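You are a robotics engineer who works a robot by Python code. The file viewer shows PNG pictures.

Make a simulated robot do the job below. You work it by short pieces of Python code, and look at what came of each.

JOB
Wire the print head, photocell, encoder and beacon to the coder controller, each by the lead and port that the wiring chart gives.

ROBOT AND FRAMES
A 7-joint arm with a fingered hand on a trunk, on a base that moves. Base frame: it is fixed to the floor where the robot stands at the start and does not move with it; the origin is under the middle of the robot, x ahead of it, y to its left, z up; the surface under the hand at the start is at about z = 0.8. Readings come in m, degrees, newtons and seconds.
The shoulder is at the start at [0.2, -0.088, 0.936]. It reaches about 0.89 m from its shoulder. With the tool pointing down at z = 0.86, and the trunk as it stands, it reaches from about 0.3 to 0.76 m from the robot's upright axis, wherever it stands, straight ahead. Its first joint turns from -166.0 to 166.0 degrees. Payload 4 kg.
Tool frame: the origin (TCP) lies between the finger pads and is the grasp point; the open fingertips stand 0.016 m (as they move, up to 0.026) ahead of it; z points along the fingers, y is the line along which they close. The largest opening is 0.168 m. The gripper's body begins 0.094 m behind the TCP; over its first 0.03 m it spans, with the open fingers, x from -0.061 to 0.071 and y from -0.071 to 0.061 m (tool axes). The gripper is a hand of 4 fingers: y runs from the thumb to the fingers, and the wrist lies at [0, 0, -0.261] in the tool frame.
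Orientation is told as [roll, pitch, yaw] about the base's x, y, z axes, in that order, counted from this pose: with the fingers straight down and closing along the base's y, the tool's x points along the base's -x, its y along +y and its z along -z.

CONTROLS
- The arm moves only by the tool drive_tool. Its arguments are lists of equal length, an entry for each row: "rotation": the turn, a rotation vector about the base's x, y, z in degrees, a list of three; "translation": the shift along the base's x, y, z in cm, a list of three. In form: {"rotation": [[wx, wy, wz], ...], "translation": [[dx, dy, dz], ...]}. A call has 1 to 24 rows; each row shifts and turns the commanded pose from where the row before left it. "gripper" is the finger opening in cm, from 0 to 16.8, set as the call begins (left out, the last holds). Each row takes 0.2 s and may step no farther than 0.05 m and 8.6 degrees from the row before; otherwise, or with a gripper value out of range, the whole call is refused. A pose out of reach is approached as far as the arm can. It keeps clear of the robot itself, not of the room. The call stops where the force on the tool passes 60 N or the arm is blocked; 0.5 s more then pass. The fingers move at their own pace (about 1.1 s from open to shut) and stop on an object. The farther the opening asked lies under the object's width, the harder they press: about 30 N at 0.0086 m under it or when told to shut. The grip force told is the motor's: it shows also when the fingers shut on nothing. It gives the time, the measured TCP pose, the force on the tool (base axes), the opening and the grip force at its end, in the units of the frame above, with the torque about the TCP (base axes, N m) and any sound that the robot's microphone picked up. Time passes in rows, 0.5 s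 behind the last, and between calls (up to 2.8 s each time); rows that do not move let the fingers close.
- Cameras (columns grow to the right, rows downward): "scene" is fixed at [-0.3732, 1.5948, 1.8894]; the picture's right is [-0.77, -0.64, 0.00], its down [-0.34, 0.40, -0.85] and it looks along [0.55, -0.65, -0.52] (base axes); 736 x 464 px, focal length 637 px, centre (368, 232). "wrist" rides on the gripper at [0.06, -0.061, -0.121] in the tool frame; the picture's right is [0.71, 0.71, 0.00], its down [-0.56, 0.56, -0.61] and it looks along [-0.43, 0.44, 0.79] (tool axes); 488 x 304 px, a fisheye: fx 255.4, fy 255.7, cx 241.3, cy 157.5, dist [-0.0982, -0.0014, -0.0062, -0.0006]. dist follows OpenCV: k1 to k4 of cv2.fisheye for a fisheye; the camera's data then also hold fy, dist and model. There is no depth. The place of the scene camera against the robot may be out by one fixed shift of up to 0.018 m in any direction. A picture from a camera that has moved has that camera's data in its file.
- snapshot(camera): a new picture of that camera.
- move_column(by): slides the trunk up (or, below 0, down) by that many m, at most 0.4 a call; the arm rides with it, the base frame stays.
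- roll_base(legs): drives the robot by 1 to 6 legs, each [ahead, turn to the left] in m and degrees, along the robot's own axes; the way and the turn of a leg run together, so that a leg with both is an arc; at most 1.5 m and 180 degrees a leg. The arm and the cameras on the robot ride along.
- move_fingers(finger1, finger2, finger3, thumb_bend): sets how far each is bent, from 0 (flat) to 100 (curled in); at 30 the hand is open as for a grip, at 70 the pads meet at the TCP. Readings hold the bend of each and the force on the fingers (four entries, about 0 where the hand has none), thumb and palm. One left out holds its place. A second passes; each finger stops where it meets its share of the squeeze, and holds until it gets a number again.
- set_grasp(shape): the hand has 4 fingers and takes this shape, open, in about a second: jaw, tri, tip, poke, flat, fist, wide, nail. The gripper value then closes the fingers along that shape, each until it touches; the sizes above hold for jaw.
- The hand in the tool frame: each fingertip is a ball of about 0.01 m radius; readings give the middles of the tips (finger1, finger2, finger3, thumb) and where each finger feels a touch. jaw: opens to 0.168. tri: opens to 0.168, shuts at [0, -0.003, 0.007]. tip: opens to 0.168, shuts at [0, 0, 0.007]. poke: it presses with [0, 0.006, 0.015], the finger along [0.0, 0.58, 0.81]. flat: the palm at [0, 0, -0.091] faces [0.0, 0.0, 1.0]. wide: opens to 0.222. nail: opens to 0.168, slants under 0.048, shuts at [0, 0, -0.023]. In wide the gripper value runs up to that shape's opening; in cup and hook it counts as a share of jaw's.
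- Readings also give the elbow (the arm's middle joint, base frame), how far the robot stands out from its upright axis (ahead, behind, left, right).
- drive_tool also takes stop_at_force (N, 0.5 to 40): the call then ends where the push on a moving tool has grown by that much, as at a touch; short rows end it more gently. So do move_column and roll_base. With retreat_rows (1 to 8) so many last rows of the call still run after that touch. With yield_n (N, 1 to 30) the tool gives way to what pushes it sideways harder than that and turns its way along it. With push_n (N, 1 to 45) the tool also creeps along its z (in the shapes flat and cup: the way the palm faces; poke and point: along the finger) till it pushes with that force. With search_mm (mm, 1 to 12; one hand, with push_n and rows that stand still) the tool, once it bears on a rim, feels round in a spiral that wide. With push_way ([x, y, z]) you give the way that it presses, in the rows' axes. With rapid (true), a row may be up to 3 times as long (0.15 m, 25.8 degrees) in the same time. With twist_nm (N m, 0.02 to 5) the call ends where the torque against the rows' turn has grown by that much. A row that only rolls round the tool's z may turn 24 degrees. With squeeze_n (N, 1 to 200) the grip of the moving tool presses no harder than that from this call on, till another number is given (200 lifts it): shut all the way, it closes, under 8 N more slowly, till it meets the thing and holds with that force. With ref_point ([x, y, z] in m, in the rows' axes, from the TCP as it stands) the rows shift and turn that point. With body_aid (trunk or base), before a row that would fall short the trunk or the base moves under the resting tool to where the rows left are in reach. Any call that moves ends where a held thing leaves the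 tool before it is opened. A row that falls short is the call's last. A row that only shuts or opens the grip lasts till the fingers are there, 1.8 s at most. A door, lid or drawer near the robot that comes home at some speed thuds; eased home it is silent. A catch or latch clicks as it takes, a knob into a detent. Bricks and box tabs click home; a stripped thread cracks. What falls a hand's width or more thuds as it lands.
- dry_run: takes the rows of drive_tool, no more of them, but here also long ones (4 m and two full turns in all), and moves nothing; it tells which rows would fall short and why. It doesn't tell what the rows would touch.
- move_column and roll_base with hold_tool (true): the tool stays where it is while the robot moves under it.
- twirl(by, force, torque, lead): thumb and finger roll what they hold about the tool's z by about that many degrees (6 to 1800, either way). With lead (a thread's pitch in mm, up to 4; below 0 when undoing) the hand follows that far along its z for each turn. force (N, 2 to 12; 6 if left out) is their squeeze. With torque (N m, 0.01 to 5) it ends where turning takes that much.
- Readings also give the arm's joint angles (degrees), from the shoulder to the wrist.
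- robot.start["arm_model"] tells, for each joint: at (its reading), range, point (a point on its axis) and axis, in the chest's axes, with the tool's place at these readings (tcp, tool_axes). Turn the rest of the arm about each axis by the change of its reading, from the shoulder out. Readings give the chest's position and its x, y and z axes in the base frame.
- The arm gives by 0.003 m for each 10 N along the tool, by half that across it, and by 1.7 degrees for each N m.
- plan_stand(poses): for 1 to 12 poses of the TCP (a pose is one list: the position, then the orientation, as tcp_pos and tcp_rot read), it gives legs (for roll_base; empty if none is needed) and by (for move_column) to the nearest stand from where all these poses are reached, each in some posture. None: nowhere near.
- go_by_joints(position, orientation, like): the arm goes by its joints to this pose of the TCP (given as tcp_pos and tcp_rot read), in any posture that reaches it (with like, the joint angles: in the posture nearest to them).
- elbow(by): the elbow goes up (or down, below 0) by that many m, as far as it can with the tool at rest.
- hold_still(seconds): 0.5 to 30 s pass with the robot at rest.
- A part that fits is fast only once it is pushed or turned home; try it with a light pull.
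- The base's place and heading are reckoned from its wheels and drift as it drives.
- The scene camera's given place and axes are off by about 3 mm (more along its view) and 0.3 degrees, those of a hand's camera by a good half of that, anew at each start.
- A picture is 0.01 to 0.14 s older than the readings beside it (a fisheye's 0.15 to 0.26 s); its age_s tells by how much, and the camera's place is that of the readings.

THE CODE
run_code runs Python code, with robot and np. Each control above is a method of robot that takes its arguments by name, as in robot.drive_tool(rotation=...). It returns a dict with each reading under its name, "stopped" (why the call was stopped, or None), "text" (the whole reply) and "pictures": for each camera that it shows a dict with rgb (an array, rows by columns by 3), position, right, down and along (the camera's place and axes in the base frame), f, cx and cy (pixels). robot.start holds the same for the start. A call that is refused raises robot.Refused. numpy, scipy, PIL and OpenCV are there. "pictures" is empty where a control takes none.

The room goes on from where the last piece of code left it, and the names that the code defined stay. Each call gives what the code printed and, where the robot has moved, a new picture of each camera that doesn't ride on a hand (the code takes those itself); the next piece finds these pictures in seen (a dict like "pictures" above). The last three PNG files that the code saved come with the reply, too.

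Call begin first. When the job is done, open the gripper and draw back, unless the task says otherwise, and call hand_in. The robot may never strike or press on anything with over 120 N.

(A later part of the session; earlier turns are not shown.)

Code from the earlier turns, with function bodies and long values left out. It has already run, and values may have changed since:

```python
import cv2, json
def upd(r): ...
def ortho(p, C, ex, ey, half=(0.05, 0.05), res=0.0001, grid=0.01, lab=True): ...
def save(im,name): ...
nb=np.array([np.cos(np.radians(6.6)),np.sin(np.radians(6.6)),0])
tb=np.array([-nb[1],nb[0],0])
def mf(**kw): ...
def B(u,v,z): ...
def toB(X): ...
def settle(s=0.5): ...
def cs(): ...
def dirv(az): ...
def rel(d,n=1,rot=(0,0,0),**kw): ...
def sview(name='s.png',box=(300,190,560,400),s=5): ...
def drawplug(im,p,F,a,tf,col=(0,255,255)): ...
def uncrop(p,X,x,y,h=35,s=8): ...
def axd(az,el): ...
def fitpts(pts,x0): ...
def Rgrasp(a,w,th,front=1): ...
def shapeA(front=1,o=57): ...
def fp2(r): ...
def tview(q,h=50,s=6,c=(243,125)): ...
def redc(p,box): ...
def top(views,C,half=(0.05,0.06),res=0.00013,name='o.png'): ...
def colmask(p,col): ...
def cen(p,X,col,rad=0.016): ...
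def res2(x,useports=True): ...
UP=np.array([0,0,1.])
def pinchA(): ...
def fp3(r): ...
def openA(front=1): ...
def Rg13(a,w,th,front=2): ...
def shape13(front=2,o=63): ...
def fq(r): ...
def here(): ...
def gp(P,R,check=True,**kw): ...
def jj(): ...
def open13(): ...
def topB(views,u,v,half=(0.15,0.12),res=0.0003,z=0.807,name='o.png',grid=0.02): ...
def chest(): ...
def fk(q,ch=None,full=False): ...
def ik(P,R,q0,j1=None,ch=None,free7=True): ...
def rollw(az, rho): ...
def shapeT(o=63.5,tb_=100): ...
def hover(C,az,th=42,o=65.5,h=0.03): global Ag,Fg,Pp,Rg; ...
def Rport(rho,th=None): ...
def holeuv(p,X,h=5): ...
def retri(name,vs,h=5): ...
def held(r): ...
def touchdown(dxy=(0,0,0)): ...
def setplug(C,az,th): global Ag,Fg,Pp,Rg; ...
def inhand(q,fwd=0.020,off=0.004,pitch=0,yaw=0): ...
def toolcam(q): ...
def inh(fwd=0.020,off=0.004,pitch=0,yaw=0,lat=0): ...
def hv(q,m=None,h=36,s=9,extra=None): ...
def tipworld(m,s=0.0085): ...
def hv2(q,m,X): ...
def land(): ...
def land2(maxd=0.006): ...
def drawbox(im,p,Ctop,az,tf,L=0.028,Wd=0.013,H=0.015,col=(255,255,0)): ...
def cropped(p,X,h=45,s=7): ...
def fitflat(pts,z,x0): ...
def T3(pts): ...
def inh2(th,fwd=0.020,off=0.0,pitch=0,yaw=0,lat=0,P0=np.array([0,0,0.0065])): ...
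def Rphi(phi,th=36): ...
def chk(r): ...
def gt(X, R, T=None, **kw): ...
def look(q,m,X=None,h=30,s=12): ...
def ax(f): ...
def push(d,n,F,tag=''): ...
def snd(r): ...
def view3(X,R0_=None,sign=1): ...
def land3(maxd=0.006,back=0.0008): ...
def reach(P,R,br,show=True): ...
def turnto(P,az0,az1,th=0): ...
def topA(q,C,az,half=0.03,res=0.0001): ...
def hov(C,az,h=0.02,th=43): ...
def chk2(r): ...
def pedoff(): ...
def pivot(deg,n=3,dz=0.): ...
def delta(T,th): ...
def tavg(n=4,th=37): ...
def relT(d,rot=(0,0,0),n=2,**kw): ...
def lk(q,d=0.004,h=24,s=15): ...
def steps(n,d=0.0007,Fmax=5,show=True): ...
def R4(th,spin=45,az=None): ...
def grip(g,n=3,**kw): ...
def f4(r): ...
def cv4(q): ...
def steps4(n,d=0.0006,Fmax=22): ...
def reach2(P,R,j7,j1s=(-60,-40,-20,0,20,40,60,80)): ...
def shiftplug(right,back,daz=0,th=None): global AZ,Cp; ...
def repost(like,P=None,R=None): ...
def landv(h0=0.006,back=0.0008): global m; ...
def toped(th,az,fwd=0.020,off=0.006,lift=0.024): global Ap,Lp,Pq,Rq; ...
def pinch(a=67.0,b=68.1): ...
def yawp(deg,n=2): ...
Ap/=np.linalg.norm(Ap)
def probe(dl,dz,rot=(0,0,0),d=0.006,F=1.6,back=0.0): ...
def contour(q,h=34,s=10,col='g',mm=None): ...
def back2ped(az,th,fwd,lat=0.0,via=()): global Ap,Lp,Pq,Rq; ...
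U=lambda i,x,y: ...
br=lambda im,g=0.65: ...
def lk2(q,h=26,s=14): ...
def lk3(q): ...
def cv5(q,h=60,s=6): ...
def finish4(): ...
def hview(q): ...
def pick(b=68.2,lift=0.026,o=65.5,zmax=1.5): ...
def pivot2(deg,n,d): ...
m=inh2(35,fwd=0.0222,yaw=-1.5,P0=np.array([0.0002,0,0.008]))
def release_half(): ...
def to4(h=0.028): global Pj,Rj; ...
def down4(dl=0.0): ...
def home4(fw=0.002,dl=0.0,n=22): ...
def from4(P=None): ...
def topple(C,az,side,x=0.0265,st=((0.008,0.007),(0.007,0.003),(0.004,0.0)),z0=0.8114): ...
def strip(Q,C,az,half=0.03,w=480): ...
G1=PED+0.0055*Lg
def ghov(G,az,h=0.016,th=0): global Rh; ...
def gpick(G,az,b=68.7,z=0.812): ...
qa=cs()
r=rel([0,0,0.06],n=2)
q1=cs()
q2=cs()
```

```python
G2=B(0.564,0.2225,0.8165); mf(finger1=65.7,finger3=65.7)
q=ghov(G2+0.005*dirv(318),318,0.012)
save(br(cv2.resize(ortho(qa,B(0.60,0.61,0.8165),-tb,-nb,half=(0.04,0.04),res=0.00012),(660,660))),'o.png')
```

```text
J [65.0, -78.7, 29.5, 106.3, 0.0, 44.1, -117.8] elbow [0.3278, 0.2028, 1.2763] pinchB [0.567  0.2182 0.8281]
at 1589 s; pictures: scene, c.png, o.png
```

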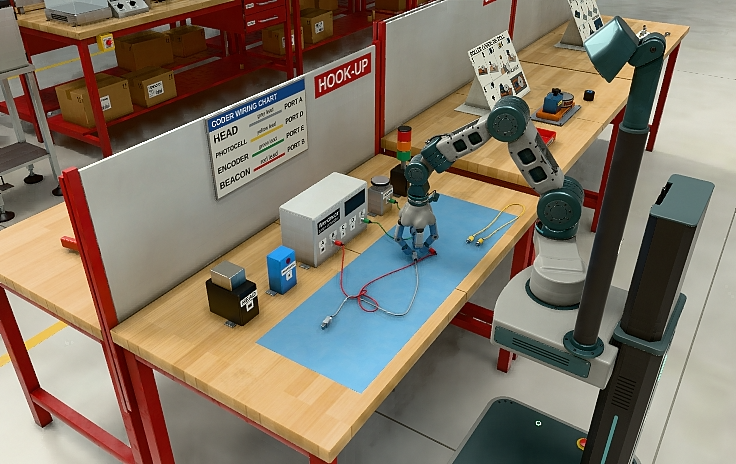

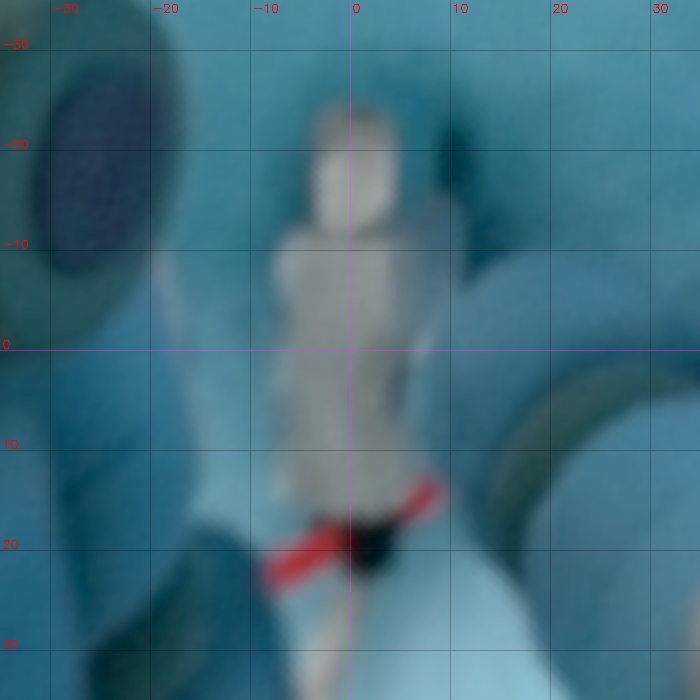

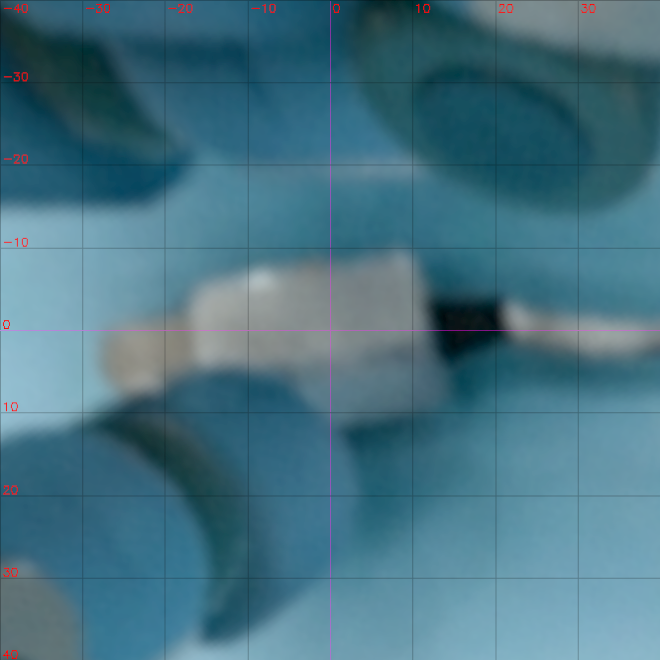

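```python
for u in (0.45,0.47):
  for a,j in ((280,-80.),(100,100.)):
    print(u,a,reach2(B(u,0.21,0.8235),Rg13(dirv(a),UP,35,0),j,j1s=(-20,20,60,100)))
gpick(G2+0.008*dirv(318)+0.0008*dirv(48),318)
for u,v,a in [(0.52,0.21,300),(0.465,0.215,281)]:
    r=gp(B(u,v,0.84),Rg13(dirv(a),UP,0,0),step=0.015,rstep=7); chk2(r)
r=gp(B(0.465,0.215,0.817),Rg13(dirv(281),UP,0,0),step=0.008); r=rel([0,0,-0.006],n=8,stop_at_force=1.6); fq(r); jj()
r=mf(finger1=64,finger3=64); G2=here()-0.0055*dirv(281); G2[2]=0.8165
r=rel([0,0,0.016],n=2); settle(); q=cs(); save(br(topA(q,G2,281,0.035)),'c.png'); p=sview('s.png',box=(290,210,510,350),s=6)
```

```text
0.45 280 [[60, -112, 32, 121, 36, 49, -65]]
0.45 100 [[-20, 82, 31, 120, -26, 58, 43], [20, 30, 21, 142, -28, 43, 51], [60, -34, 25, 137, -36, 32, 76], [100, -83, 39, 108, -43, 38, 95]]
0.47 280 [[20, -67, 20, 145, 31, 36, -60], [60, -109, 34, 116, 38, 49, -69]]
0.47 100 [[-20, 80, 33, 117, -29, 58, 48], [20, 27, 23, 138, -30, 43, 55], [60, -35, 27, 132, -37, 33, 79], [100, -84, 42, 102, -45, 40, 99]]
t=1591.1 f1=(20.5,6.3) f3=(-20.1,6.4) F=0.0,0.0 oth=0.0,0.0 grip=0.0 ext=[0.1, 0.3, -0.4] touch=None,None 
t=1591.9 f1=(16.3,6.0) f3=(-15.7,6.5) F=0.0,0.2 oth=0.0,0.0 grip=0.5 ext=[-0.4, -0.7, 0.0] touch=None,None 
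t=1593.1 f1=(14.0,7.9) f3=(-13.9,7.1) F=5.2,5.3 oth=0.0,0.0 grip=5.5 ext=[-0.5, 1.0, 2.2] touch=[0.0071, 0.0002, 0.0084],[-0.006, 0.0007, 0.0065] 
t=1594.0 f1=(15.1,7.7) f3=(-13.9,7.1) F=4.8,4.9 oth=0.1,0.0 grip=5.0 ext=[0.1, -0.2, 0.2] touch=[0.007, 0.0003, 0.0065],[-0.0062, -0.0001, 0.0067] 
t=1595.0 f1=(15.1,7.7) f3=(-13.9,7.1) F=4.9,4.9 oth=0.0,0.0 grip=4.9 ext=[0.6, 0.3, -0.2] touch=[0.007, 0.0, 0.0071],[-0.0076, -0.0009, 0.0069] 
t=1596.5 f1=(15.1,7.7) f3=(-13.9,7.1) F=4.8,4.9 oth=0.0,0.0 grip=4.7 ext=[-0.4, 0.0, -0.6] touch=[0.0068, -0.0004, 0.0067],[-0.0073, -0.0003, 0.008] 
t=1597.9 f1=(15.1,7.7) f3=(-13.9,7.1) F=4.9,5.0 oth=0.0,0.0 grip=4.7 ext=[-0.9, 1.3, 0.6] touch=[0.0072, -0.0001, 0.0069],[-0.0071, -0.0005, 0.0071] 
t=1600.9 f1=(15.1,7.7) f3=(-13.9,7.1) F=5.0,5.1 oth=0.0,0.0 grip=4.8 ext=[-0.5, -0.2, 0.3] touch=[0.0073, 0.0003, 0.0069],[-0.0068, -0.0004, 0.0074] stopped in row 6: the force on the tool changed by as much as was asked; the commanded pose now lies on the row's line, as far along as the tool got
J [71.5, -89.6, 19.0, 127.5, 0.0, 33.7, -76.1] elbow [0.2655, 0.1894, 1.2995] pinchB [0.4657 0.2156 0.8133]
at 1603 s; pictures: scene, c.png, s.png
```

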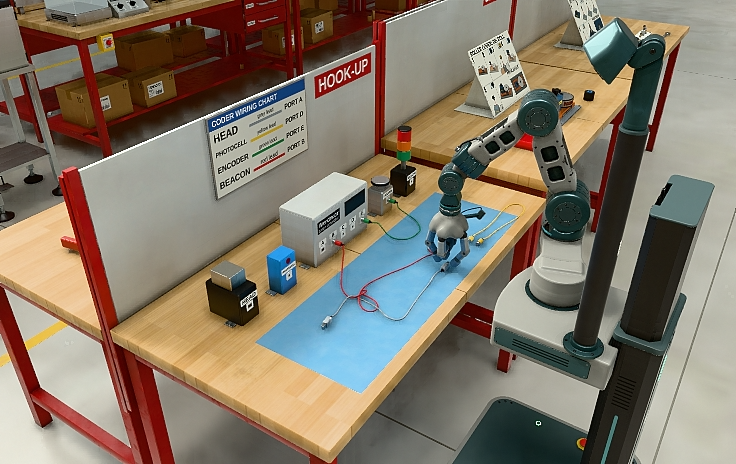

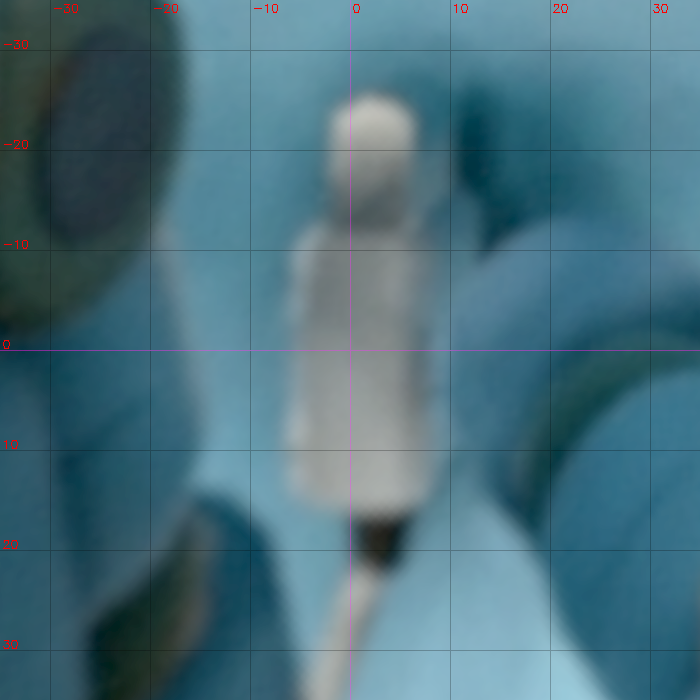

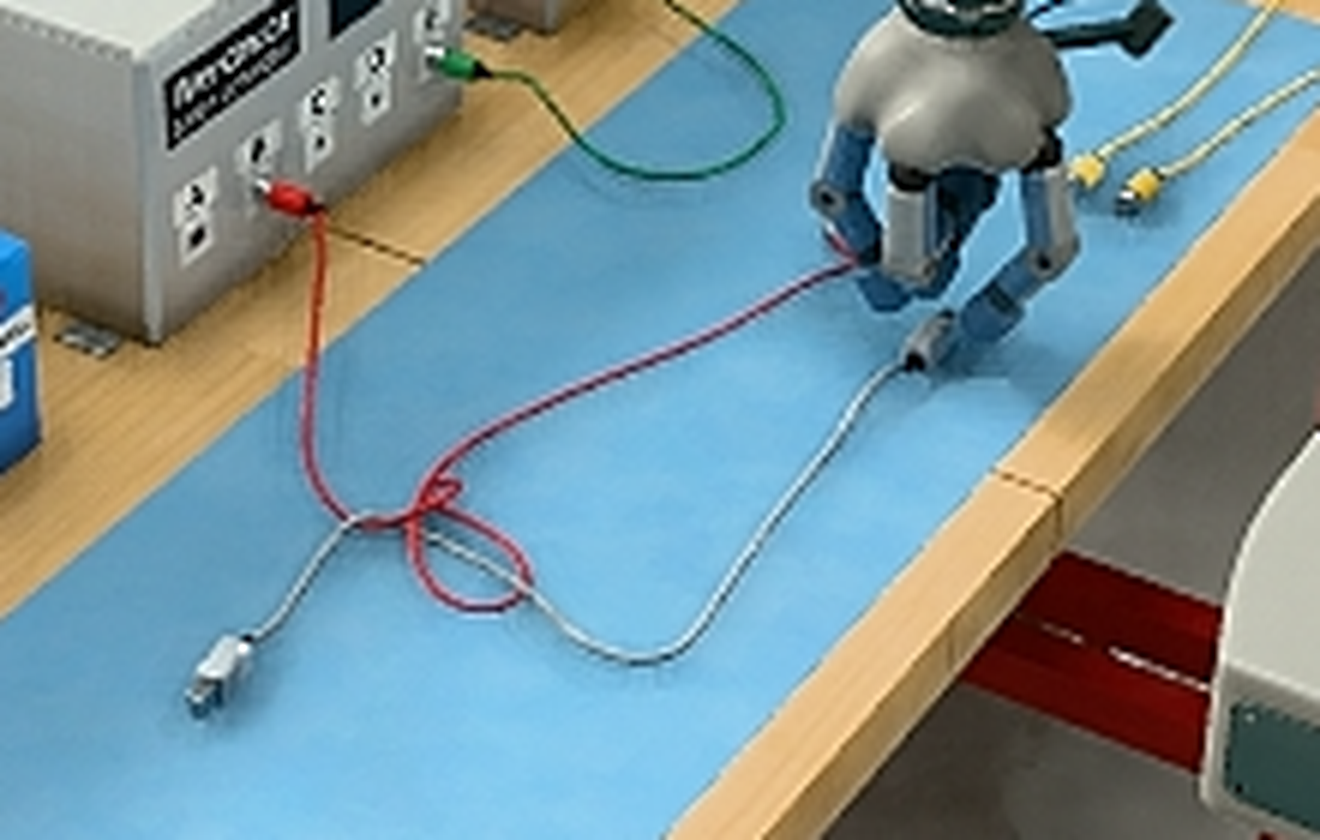

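```python
PED=G2-0.001*dirv(11)-0.002*dirv(281); AZD=280; print(toB(PED))
rel([0,0,0.03],n=2); mf(finger1=65.3,finger3=65.3)
q=hov(B(0.536,0.165,0.807)+0.003*dirv(343.6),343.6,h=0.016,th=1); hview(q)
```

```text
[0.4641 0.223  0.8165]
J [68.9, -76.0, 24.0, 115.5, 0.8, 39.4, -150.4] elbow [0.3018, 0.1768, 1.2906] pinchB [0.5365 0.163  0.8253]
t=1608.9 f1=(19.7,7.0) f3=(-20.3,7.6) F=0.1,0.0 oth=0.1,0.0 grip=0.1 ext=[0.4, -0.3, 0.2] touch=None,None
at 1609 s; pictures: scene, c.png
```

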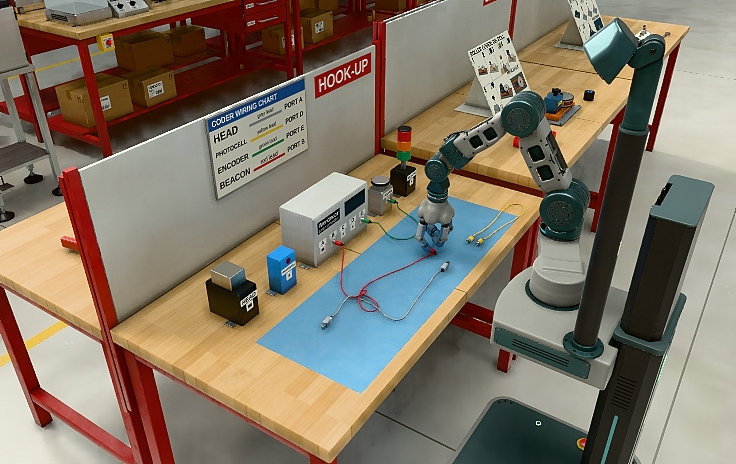

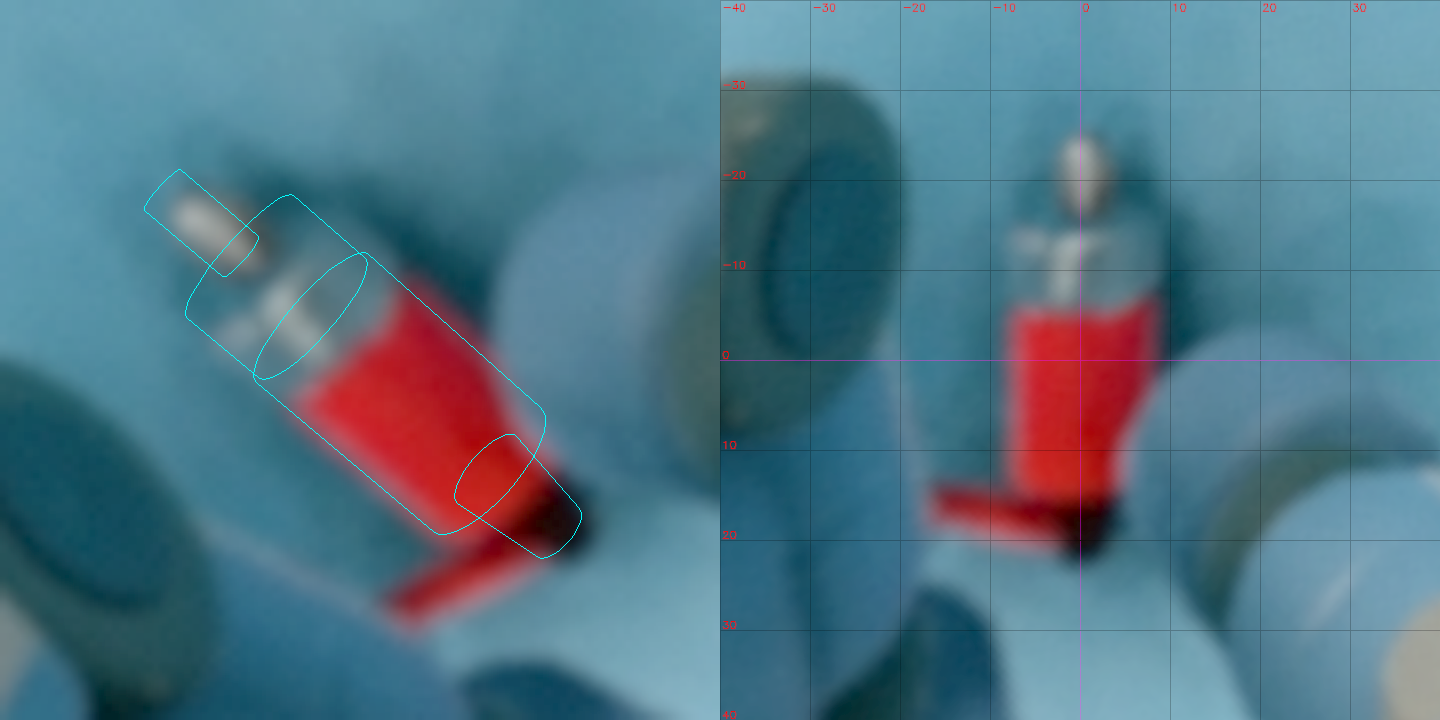

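```python
az,t=shiftplug(0.6,0,0,th=1)
q=pick(o=65.2)
for u,v,a in [(0.52,0.17,310),(0.485,0.21,285),(0.466,0.25,280)]:
    r=gp(B(u,v,0.845),Rg13(dirv(a),UP,2,0),step=0.015,rstep=7); chk2(r)
settle(); q=cs(); m=inh2(2,fwd=0.0165,off=0.0045)
save(br(np.hstack([hv(q,m,h=40,s=9),cv2.resize(topA(q,PED,280,0.04),(720,720))])),'c.png'); p=sview('s.png',box=(330,220,490,330),s=7)
```

```text
t=1614.4 f1=(19.7,7.0) f3=(-20.3,7.6) F=0.1,0.5 oth=0.0,0.0 grip=0.2 ext=[0.4, -0.1, 0.6] touch=None,[-0.0216, 0.0057, 0.0176] stopped in row 12: the force on the tool changed by as much as was asked; the commanded pose now lies on the row's line, as far along as the tool got
t=1615.1 f1=(19.7,7.0) f3=(-20.3,7.6) F=0.1,0.5 oth=0.0,0.0 grip=0.7 ext=[-0.2, -0.3, 0.9] touch=None,[-0.0214, 0.0059, 0.0176] 
t=1615.8 f1=(19.7,7.0) f3=(-19.5,7.2) F=0.1,0.0 oth=0.0,0.1 grip=0.1 ext=[0.7, 0.1, -0.4] touch=None,None 
landed [-0.5  1.5  1.7]
Traceback (most recent call last):
  File "code237", line 2, in <module>
    q=pick(o=65.2)
  File "code209", line 6, in pick
    hview(cs()); raise RuntimeError('landed high')
                 ^^^^^^^^^^^^^^^^^^^^^^^^^^^^^^^^^
RuntimeError: landed high
at 1616 s; pictures: scene, c.png
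```

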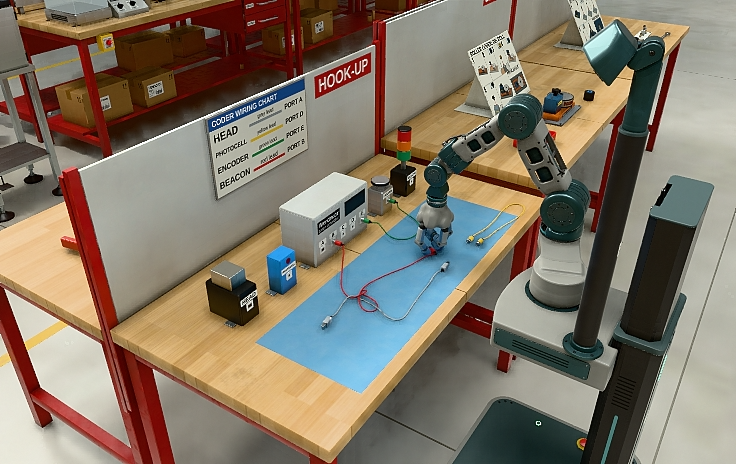

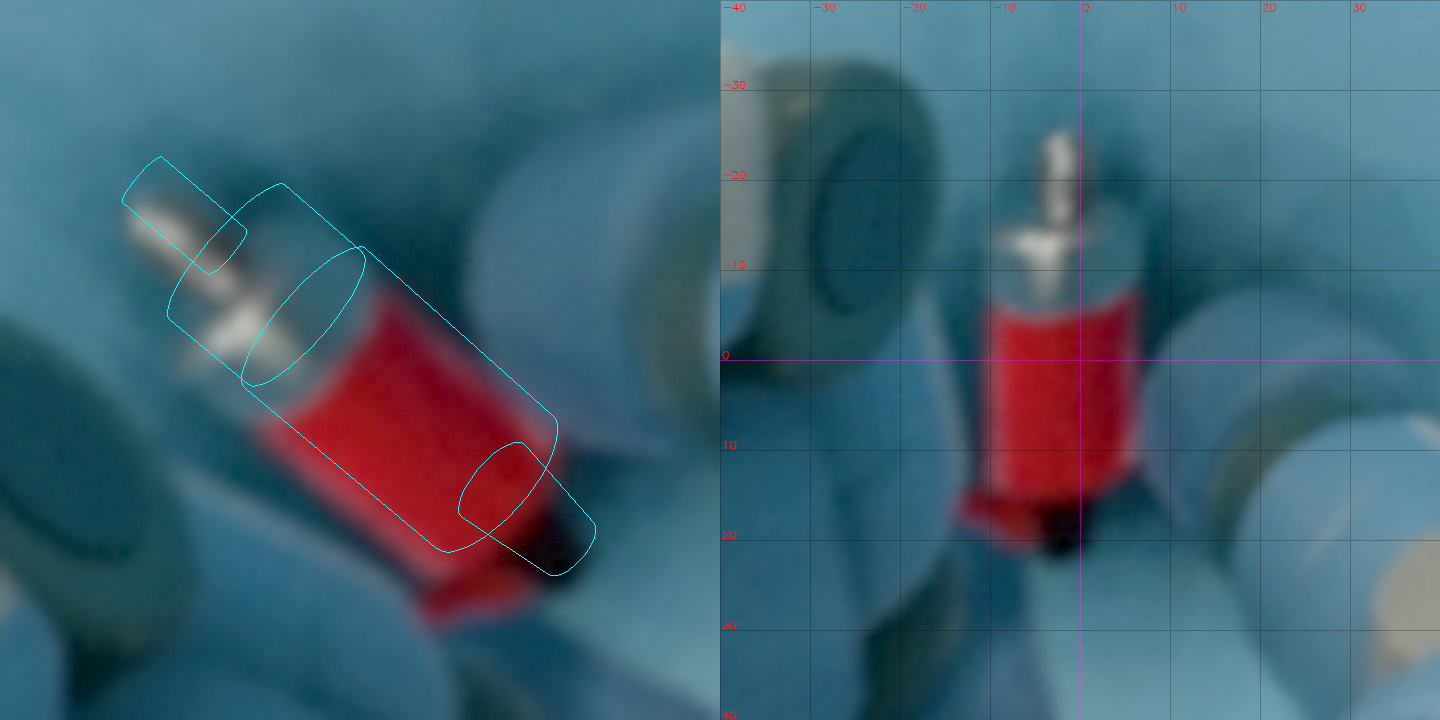

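```python
r=pinch(67.0,68.2); r=rel([0,0,0.004],n=2); chk2(r); r=rel([0,0,0.028],n=4); chk2(r)
for u,v,a in [(0.52,0.17,310),(0.485,0.21,285),(0.466,0.25,280)]:
    r=gp(B(u,v,0.845),Rg13(dirv(a),UP,2,0),step=0.015,rstep=7); chk2(r)
settle(); q=cs(); m=inh2(2,fwd=0.0165,off=0.0045)
save(br(np.hstack([hv(q,m,h=40,s=9),cv2.resize(topA(q,PED,280,0.04),(720,720))])),'c.png'); p=sview('s.png',box=(330,220,490,330),s=7)
```

```text
t=1616.7 f1=(16.6,6.6) f3=(-15.8,6.0) F=0.0,0.1 oth=0.1,0.1 grip=0.1 ext=[-0.3, 0.1, -0.2] touch=None,None 
t=1618.0 f1=(14.6,7.6) f3=(-13.8,6.8) F=3.4,3.2 oth=0.1,0.1 grip=3.0 ext=[-0.3, 0.0, 1.0] touch=[0.0074, -0.0004, 0.0104],[-0.0059, 0.0007, 0.0099] 
t=1618.7 f1=(14.3,6.5) f3=(-13.8,6.8) F=2.4,2.4 oth=0.1,0.0 grip=2.1 ext=[-0.2, -0.1, -0.3] touch=[0.0057, 0.0, 0.009],[-0.0066, 0.0005, 0.0101] 
t=1619.9 f1=(14.3,6.5) f3=(-13.8,6.8) F=2.5,2.5 oth=0.1,0.1 grip=2.2 ext=[0.2, 0.1, -0.3] touch=[0.0058, 0.0, 0.0093],[-0.0065, -0.0003, 0.0101] 
t=1621.3 f1=(14.3,6.5) f3=(-13.8,6.8) F=2.4,2.3 oth=0.1,0.0 grip=2.8 ext=[-0.3, -0.1, 0.4] touch=[0.0057, -0.0001, 0.0093],[-0.0071, -0.0002, 0.0102] 
t=1622.7 f1=(14.3,6.5) f3=(-13.8,6.8) F=2.4,2.3 oth=0.0,0.1 grip=2.3 ext=[0.1, -0.2, 0.5] touch=[0.0063, 0.0006, 0.0086],[-0.0069, 0.0004, 0.0103] 
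t=1623.6 f1=(14.3,6.5) f3=(-13.8,6.8) F=2.3,2.3 oth=0.0,0.0 grip=2.4 ext=[-0.6, 0.3, 0.5] touch=[0.0062, 0.0004, 0.0086],[-0.0084, 0.0004, 0.0097]
at 1624 s; pictures: scene, c.png, s.png
```

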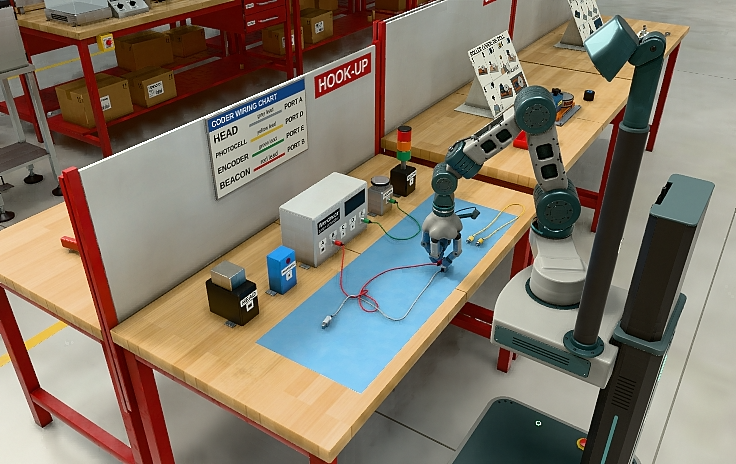

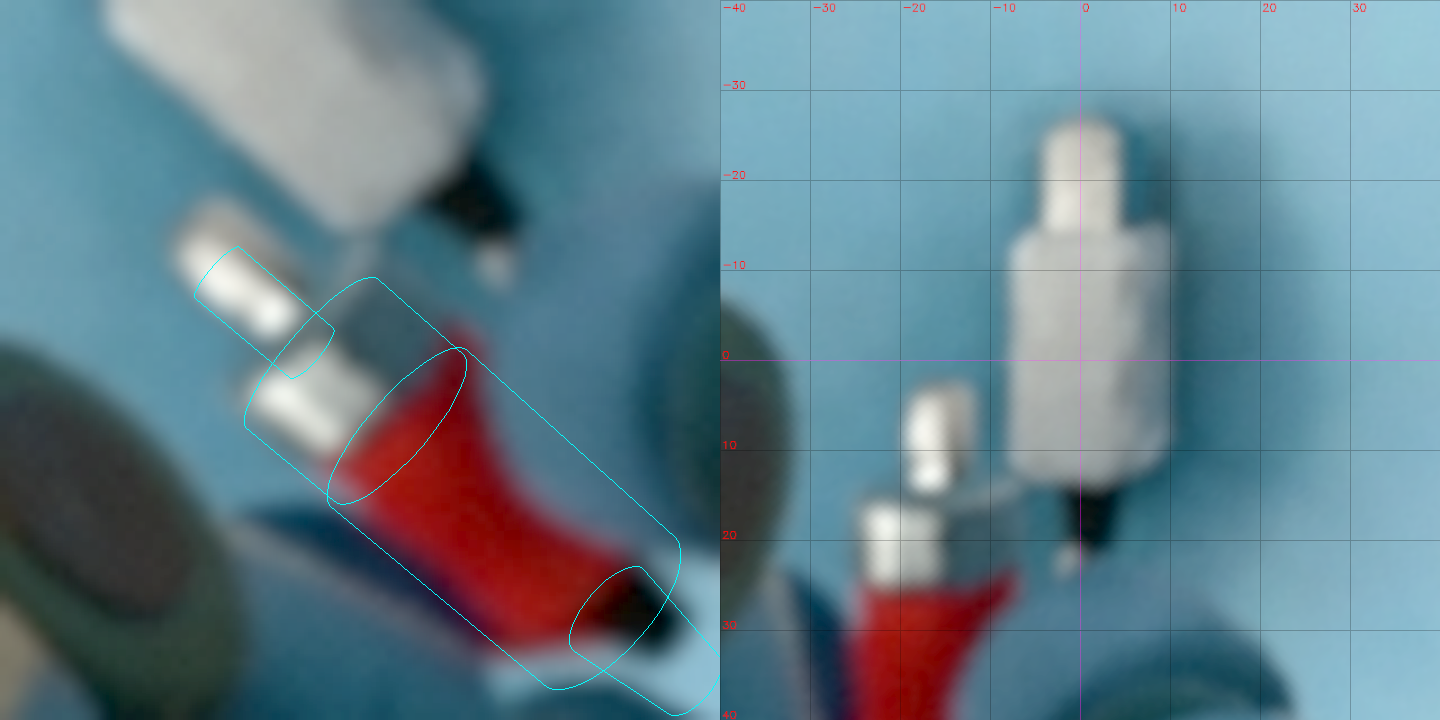

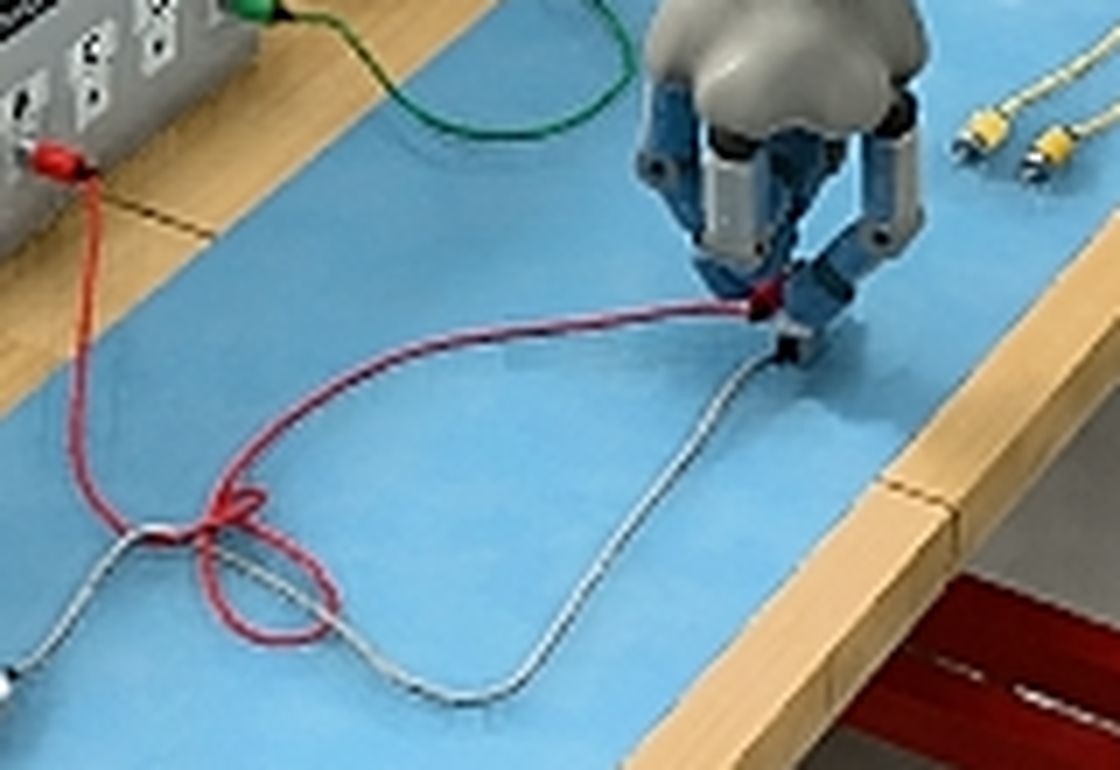

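```python
PED=PED+0.0007*dirv(10)+0.0005*dirv(280)
def regrip(az,fwd,target=0.0218,th=35):
    global m
    toped(2,az,fwd=fwd,off=0.0045,lift=0.0001); q0=cs()
    r=mf(finger1=66.9,finger3=66.9); fq(r)
    r=pivot2(16,2,-(target-fwd)*Ap+[0,0,-0.0048]); fq(r); print(pedoff()); qa=cs()
    r=pivot(th-18,n=2,dz=0); fq(r); print(pedoff())
    r=mf(finger1=68.3,finger3=68.3); fq(r); T=tavg(3,th); q=cs(); print(pedoff()); jj()
    m=inh2(th,fwd=target,off=0)
    save(br(np.hstack([hv(qa,inh2(18,fwd=target),h=40,s=9),hv(q,m,h=40,s=9)])),'c.png'); return q
q=regrip(280,0.019)
```

```text
t=1624.5 f1=(14.3,6.5) f3=(-13.8,6.8) F=2.4,2.4 oth=0.1,0.0 grip=2.4 ext=[-0.5, 0.0, -0.8] touch=[0.0052, -0.0008, 0.0086],[-0.0067, 0.0001, 0.0099] 
t=1625.3 f1=(14.3,6.5) f3=(-13.8,6.8) F=2.5,2.3 oth=0.0,0.1 grip=2.2 ext=[-0.8, 0.3, -0.7] touch=[0.0051, -0.0007, 0.0089],[-0.0063, 0.0001, 0.0101] 
t=1627.3 f1=(14.1,6.4) f3=(-13.8,6.8) F=2.8,2.8 oth=0.1,0.1 grip=2.9 ext=[0.8, 0.5, 1.1] touch=[0.0061, 0.0004, 0.0091],[-0.007, 0.0005, 0.01] stopped in row 7: the force on the tool changed by as much as was asked; the commanded pose now lies on the row's line, as far along as the tool got
ped [-2.2 -0.3  3.8]
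t=1628.2 f1=(18.9,6.2) f3=(-18.1,6.8) F=0.1,0.1 oth=0.0,0.0 grip=0.1 ext=[0.2, -0.4, -0.2] touch=None,None 
t=1629.1 f1=(18.4,5.6) f3=(-18.1,6.8) F=0.1,0.1 oth=0.1,0.1 grip=0.1 ext=[-0.1, 0.1, -0.3] touch=None,None 
[-4.8  1.   0.9]
t=1630.2 f1=(18.4,5.6) f3=(-18.1,6.8) F=0.0,0.0 oth=0.0,0.0 grip=0.0 ext=[-0.1, 0.5, -0.9] touch=None,None 
[-4.9  0.4  0.4]
t=1631.4 f1=(14.3,7.4) f3=(-14.0,7.7) F=4.6,4.6 oth=0.1,0.0 grip=4.0 ext=[0.8, -0.1, 0.6] touch=[0.0071, -0.0001, 0.0071],[-0.0069, 0.0001, 0.0078] 
t=1632.9 f1=(14.8,7.6) f3=(-14.0,7.7) F=4.7,4.8 oth=0.0,0.1 grip=5.4 ext=[-0.7, 0.7, 0.7] touch=[0.0066, -0.0003, 0.0077],[-0.0066, -0.0002, 0.008] 
touch mean [ 6.8   0.17  7.57 -6.97  0.23  8.17] tipz 7.6 shallow~ 0.5
[-5.2  0.4  0.5]
J [40.1, -93.7, 27.8, 129.7, 32.5, 46.0, -58.8] elbow [0.3033, 0.3348, 1.2842] pinchB [0.4649 0.2278 0.824 ]
at 1633 s; pictures: scene, c.png
```

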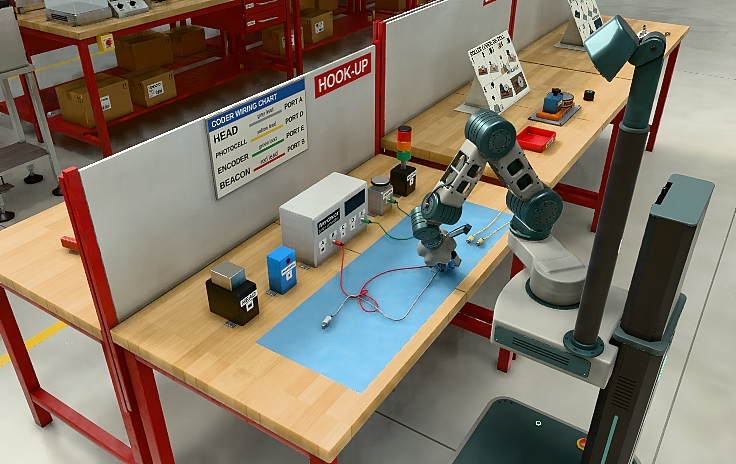

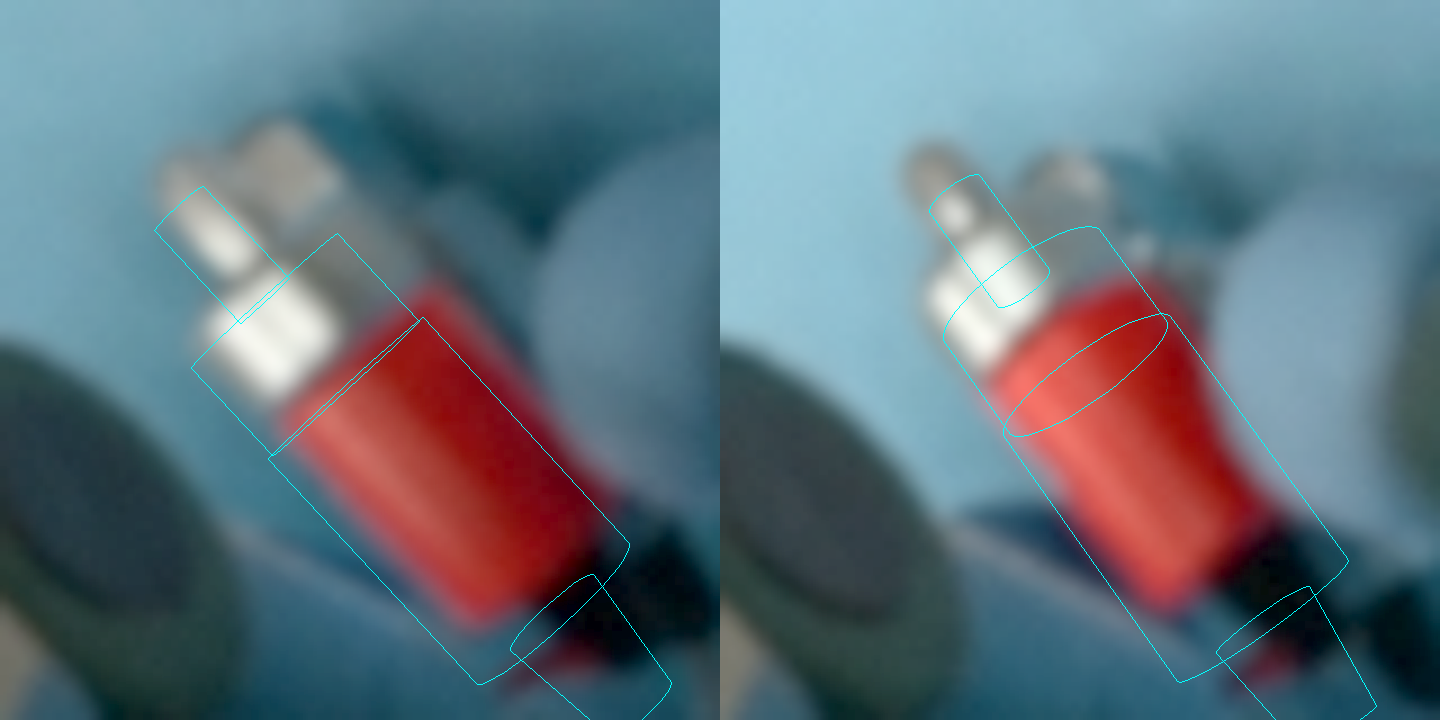

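```python
r=mf(finger1=66.9,finger3=66.9); r=rel(0.003*Ap+[0,0,-0.0004],n=1)
r=mf(finger1=68.3,finger3=68.3); fq(r); T=tavg(2,35)
r=mf(finger1=69.5,finger3=69.5); fq(r); settle(); q=cs(); print(pedoff())
m=inh2(35,fwd=0.0218,P0=np.array([0,0,0.008])); save(br(hv(q,m,h=40,s=9)),'c.png')
```

```text
t=1635.7 f1=(13.6,5.9) f3=(-14.2,6.5) F=4.0,4.1 oth=0.1,0.0 grip=4.2 ext=[0.3, -0.7, -0.1] touch=[0.0073, 0.0001, 0.007],[-0.0069, 0.0, 0.0068] 
t=1636.7 f1=(14.0,7.2) f3=(-14.2,6.5) F=4.5,4.4 oth=0.1,0.2 grip=4.1 ext=[-0.1, 1.0, 0.8] touch=[0.0067, 0.0006, 0.0062],[-0.0073, -0.0002, 0.0074] 
touch mean [ 6.85  0.3   6.2  -6.85 -0.1   6.85] tipz 6.8 shallow~ -0.4
t=1637.6 f1=(13.9,8.9) f3=(-14.6,9.5) F=8.2,8.0 oth=0.0,0.0 grip=8.2 ext=[-1.0, 0.9, 3.5] touch=[0.007, -0.0004, 0.0099],[-0.0065, 0.0003, 0.0096] 
[-2.9  0.6  0.2]
at 1638 s; pictures: scene, c.png
```

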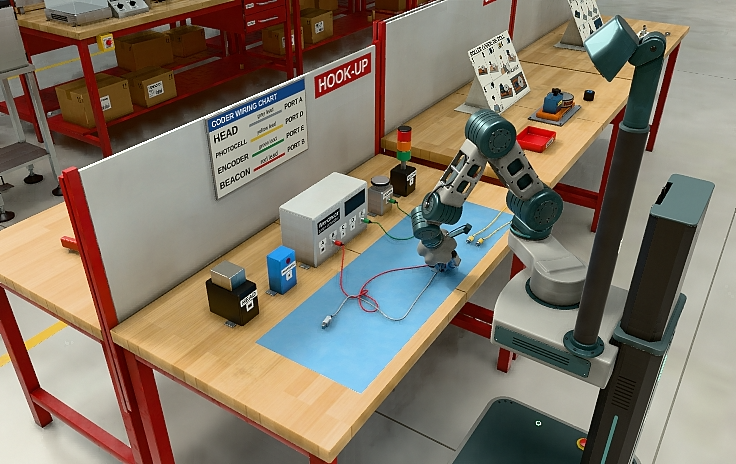

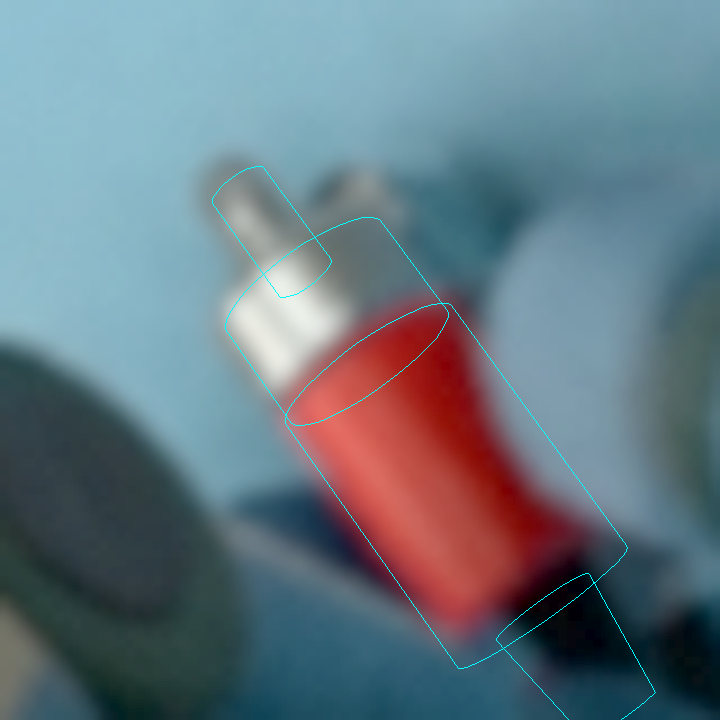

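```python
r=rel([0,0,0.004],n=2); chk2(r); r=rel([0,0,0.04],n=3); chk2(r)
chk2(gp(B(0.52,0.30,0.96),Rg13(dirv(270),UP,30,0),step=0.02,rstep=7))
for a in (230,190,150,110):
    r=gp(B(0.53,0.31,0.97),Rg13(dirv(a),UP,28,0),step=0.02,rstep=7); chk2(r); jj()
p=sview('s.png',box=(310,160,510,340),s=6)
```

```text
t=1639.0 f1=(13.9,8.9) f3=(-14.6,9.5) F=7.8,7.7 oth=0.0,0.0 grip=7.6 ext=[0.2, 0.0, -0.6] touch=[0.0078, 0.0004, 0.009],[-0.0069, 0.0003, 0.0083] 
t=1639.9 f1=(13.9,8.9) f3=(-14.6,9.5) F=7.7,7.7 oth=0.0,0.1 grip=7.5 ext=[0.9, -0.8, 0.0] touch=[0.0072, 0.0005, 0.0082],[-0.0068, 0.0, 0.0092] 
t=1641.9 f1=(13.9,8.9) f3=(-14.6,9.5) F=7.5,7.5 oth=0.0,0.0 grip=7.3 ext=[0.2, 0.6, -0.4] touch=[0.0067, 0.0002, 0.0087],[-0.0072, -0.0003, 0.0088] 
t=1643.6 f1=(13.9,8.9) f3=(-14.6,9.5) F=7.5,7.5 oth=0.1,0.0 grip=7.8 ext=[0.5, 0.9, 0.7] touch=[0.0072, -0.0006, 0.0087],[-0.0073, -0.0002, 0.0089] 
J [10.8, -45.9, 24.3, 95.0, 71.2, 85.9, -78.6] elbow [0.3605, 0.3707, 1.2916] pinchB [0.5301 0.31   0.972 ]
t=1645.4 f1=(13.9,8.9) f3=(-14.6,9.5) F=7.5,7.5 oth=0.0,0.0 grip=7.5 ext=[0.9, -0.7, -0.3] touch=[0.0067, -0.0001, 0.0093],[-0.0072, -0.0002, 0.0083] 
J [31.6, -59.7, 35.1, 77.7, 73.9, 101.6, -51.3] elbow [0.3859, 0.3251, 1.2618] pinchB [0.5299 0.3108 0.9683]
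t=1647.1 f1=(13.9,8.9) f3=(-14.6,9.5) F=7.4,7.4 oth=0.0,0.0 grip=7.2 ext=[-0.7, -0.8, -0.5] touch=[0.007, -0.0002, 0.0095],[-0.0075, 0.0002, 0.0091] 
J [59.8, -82.7, 45.2, 57.5, 84.8, 114.3, -28.2] elbow [0.374, 0.2615, 1.2198] pinchB [0.531  0.311  0.9715]
DRY: would fall short: row 3, 4, 5, 6 (row 3: joint 5, 6 at its end (1 is at the shoulder); short by 0.001 m and 4.0 degrees; another posture of the arm reaches the last pose; with body_aid the robot looks for a place from which the rows are in reach)
Traceback (most recent call last):
  File "code241", line 4, in <module>
    r=gp(B(0.53,0.31,0.97),Rg13(dirv(a),UP,28,0),step=0.02,rstep=7); chk2(r); jj()
  File "code45", line 7, in gp
    print('DRY:',t.split('\n')[0]); raise RuntimeError('not in reach')
                                    ^^^^^^^^^^^^^^^^^^^^^^^^^^^^^^^^^^
RuntimeError: not in reach
at 1647 s; pictures: scene
```

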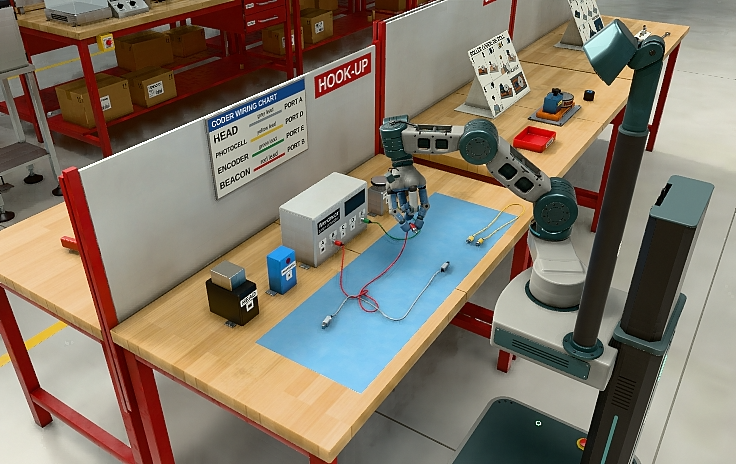

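```python
r=gp(B(0.53,0.31,0.96),Rg13(dirv(160),UP,2,0),step=0.02,rstep=5); chk2(r); jj()
for a,t in ((120,5),(85,20)):
    r=gp(B(0.53,0.30,0.96),Rg13(dirv(a),UP,t,0),step=0.02,rstep=7); chk2(r); jj()
p=sview('s.png',box=(310,160,510,340),s=6)
```

```text
t=1648.8 f1=(13.9,8.9) f3=(-14.6,9.5) F=7.3,7.3 oth=0.0,0.1 grip=7.5 ext=[0.1, 0.2, 0.0] touch=[0.0075, -0.0007, 0.0091],[-0.0069, 0.0004, 0.0084] 
J [88.5, -122.9, 51.1, 39.5, 82.4, 91.7, -21.2] elbow [0.2828, 0.2739, 1.1928] pinchB [0.5295 0.3086 0.9591]
t=1650.4 f1=(13.9,8.9) f3=(-14.6,9.5) F=7.3,7.3 oth=0.0,0.0 grip=6.8 ext=[-1.0, -0.8, -0.5] touch=[0.0069, -0.0001, 0.0094],[-0.0075, 0.0002, 0.0091] 
J [94.4, -124.7, 52.7, 35.8, 77.0, 94.9, 19.6] elbow [0.2784, 0.2632, 1.1864] pinchB [0.5298 0.2998 0.9606]
t=1652.1 f1=(13.9,8.9) f3=(-14.6,9.5) F=7.3,7.4 oth=0.0,0.0 grip=7.3 ext=[0.6, -0.5, -0.6] touch=[0.0074, 0.0, 0.0093],[-0.007, 0.0003, 0.0093] 
J [113.8, -133.6, 65.9, 11.7, 84.3, 106.9, 39.1] elbow [0.2646, 0.2436, 1.1282] pinchB [0.5313 0.2999 0.9593]
at 1652 s; pictures: scene, s.png
```

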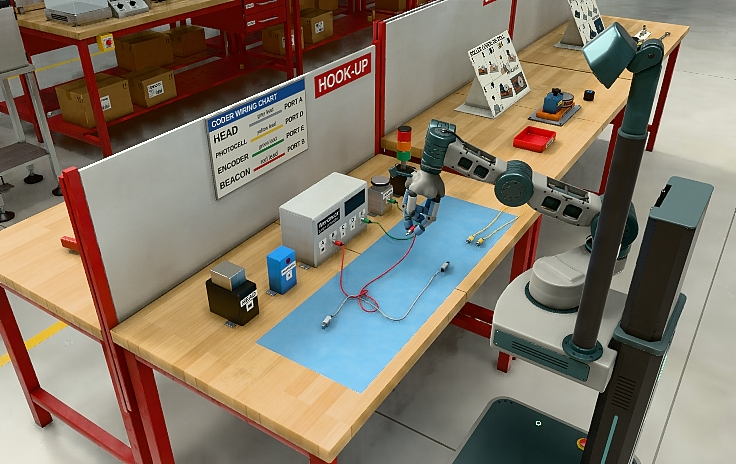

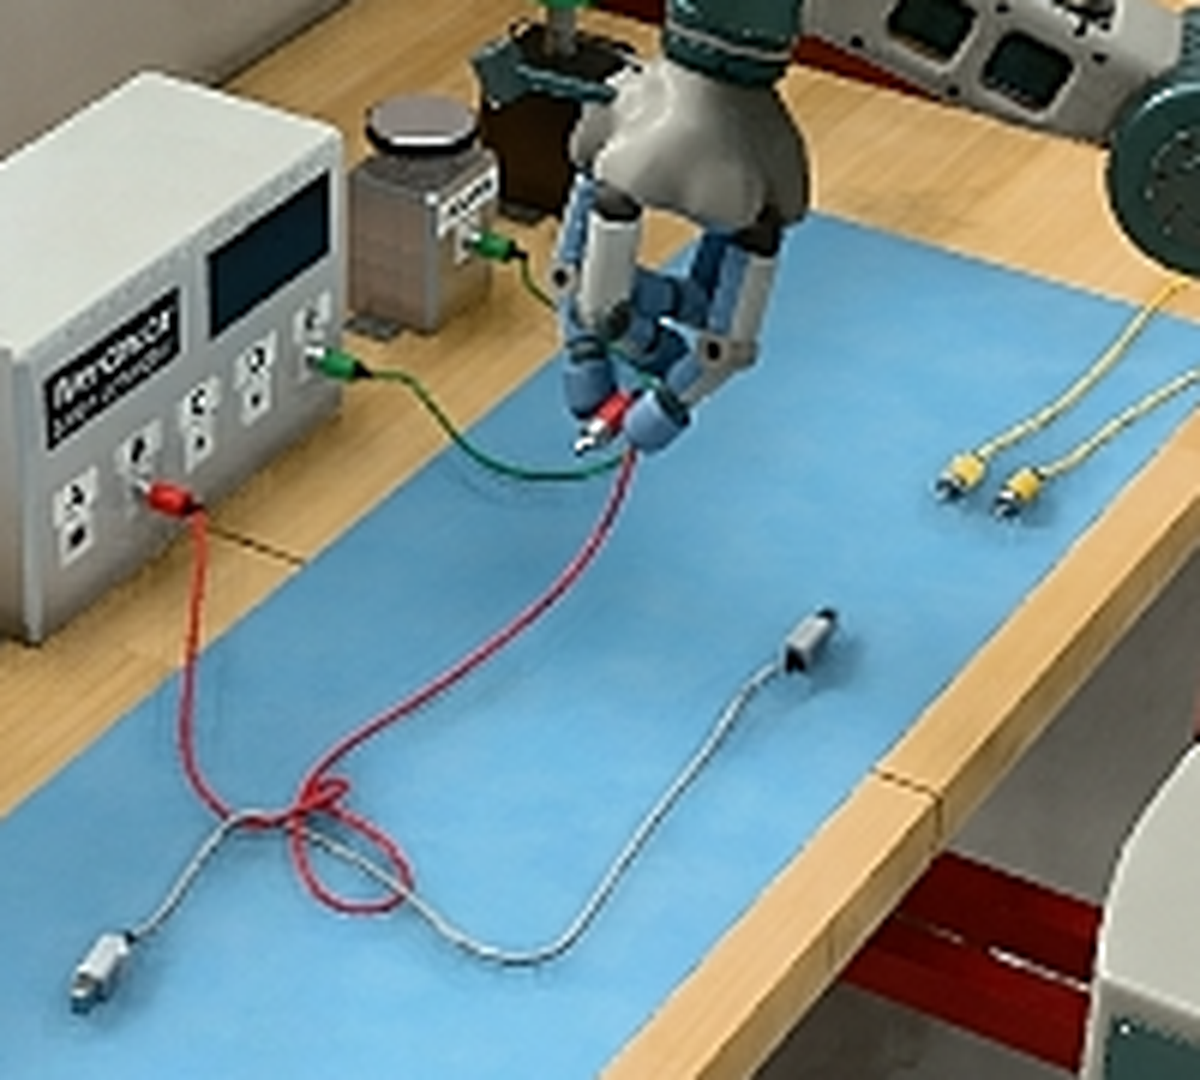

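```python
for i in range(3):
    r=upd(robot.elbow(by=0.1)); print(r['stopped']); jj(); chk2(r)
```

```text
None
J [113.7, -133.5, 65.9, 11.8, 84.2, 106.9, 39.1] elbow [0.2646, 0.2436, 1.1282] pinchB [0.5312 0.2997 0.9595]
t=1652.5 f1=(13.9,8.9) f3=(-14.6,9.5) F=7.2,7.2 oth=0.1,0.0 grip=7.3 ext=[0.6, -0.2, -0.2] touch=[0.0067, -0.0004, 0.0097],[-0.0072, 0.0, 0.0087] 
None
J [113.7, -133.5, 65.9, 11.8, 84.2, 106.9, 39.1] elbow [0.2646, 0.2436, 1.1282] pinchB [0.5312 0.2998 0.9595]
t=1653.0 f1=(13.9,8.9) f3=(-14.6,9.5) F=7.3,7.3 oth=0.0,0.1 grip=6.6 ext=[0.3, -0.2, -0.4] touch=[0.0065, 0.0004, 0.0099],[-0.007, 0.0002, 0.0085] 
None
J [113.7, -133.5, 65.9, 11.8, 84.2, 106.9, 39.1] elbow [0.2646, 0.2436, 1.1282] pinchB [0.5312 0.2998 0.9595]
t=1653.5 f1=(13.9,8.9) f3=(-14.6,9.5) F=7.3,7.2 oth=0.1,0.0 grip=7.1 ext=[-1.1, -0.1, -0.9] touch=[0.0072, -0.0006, 0.0093],[-0.0066, 0.0002, 0.0094]
at 1654 s; pictures: scene
```

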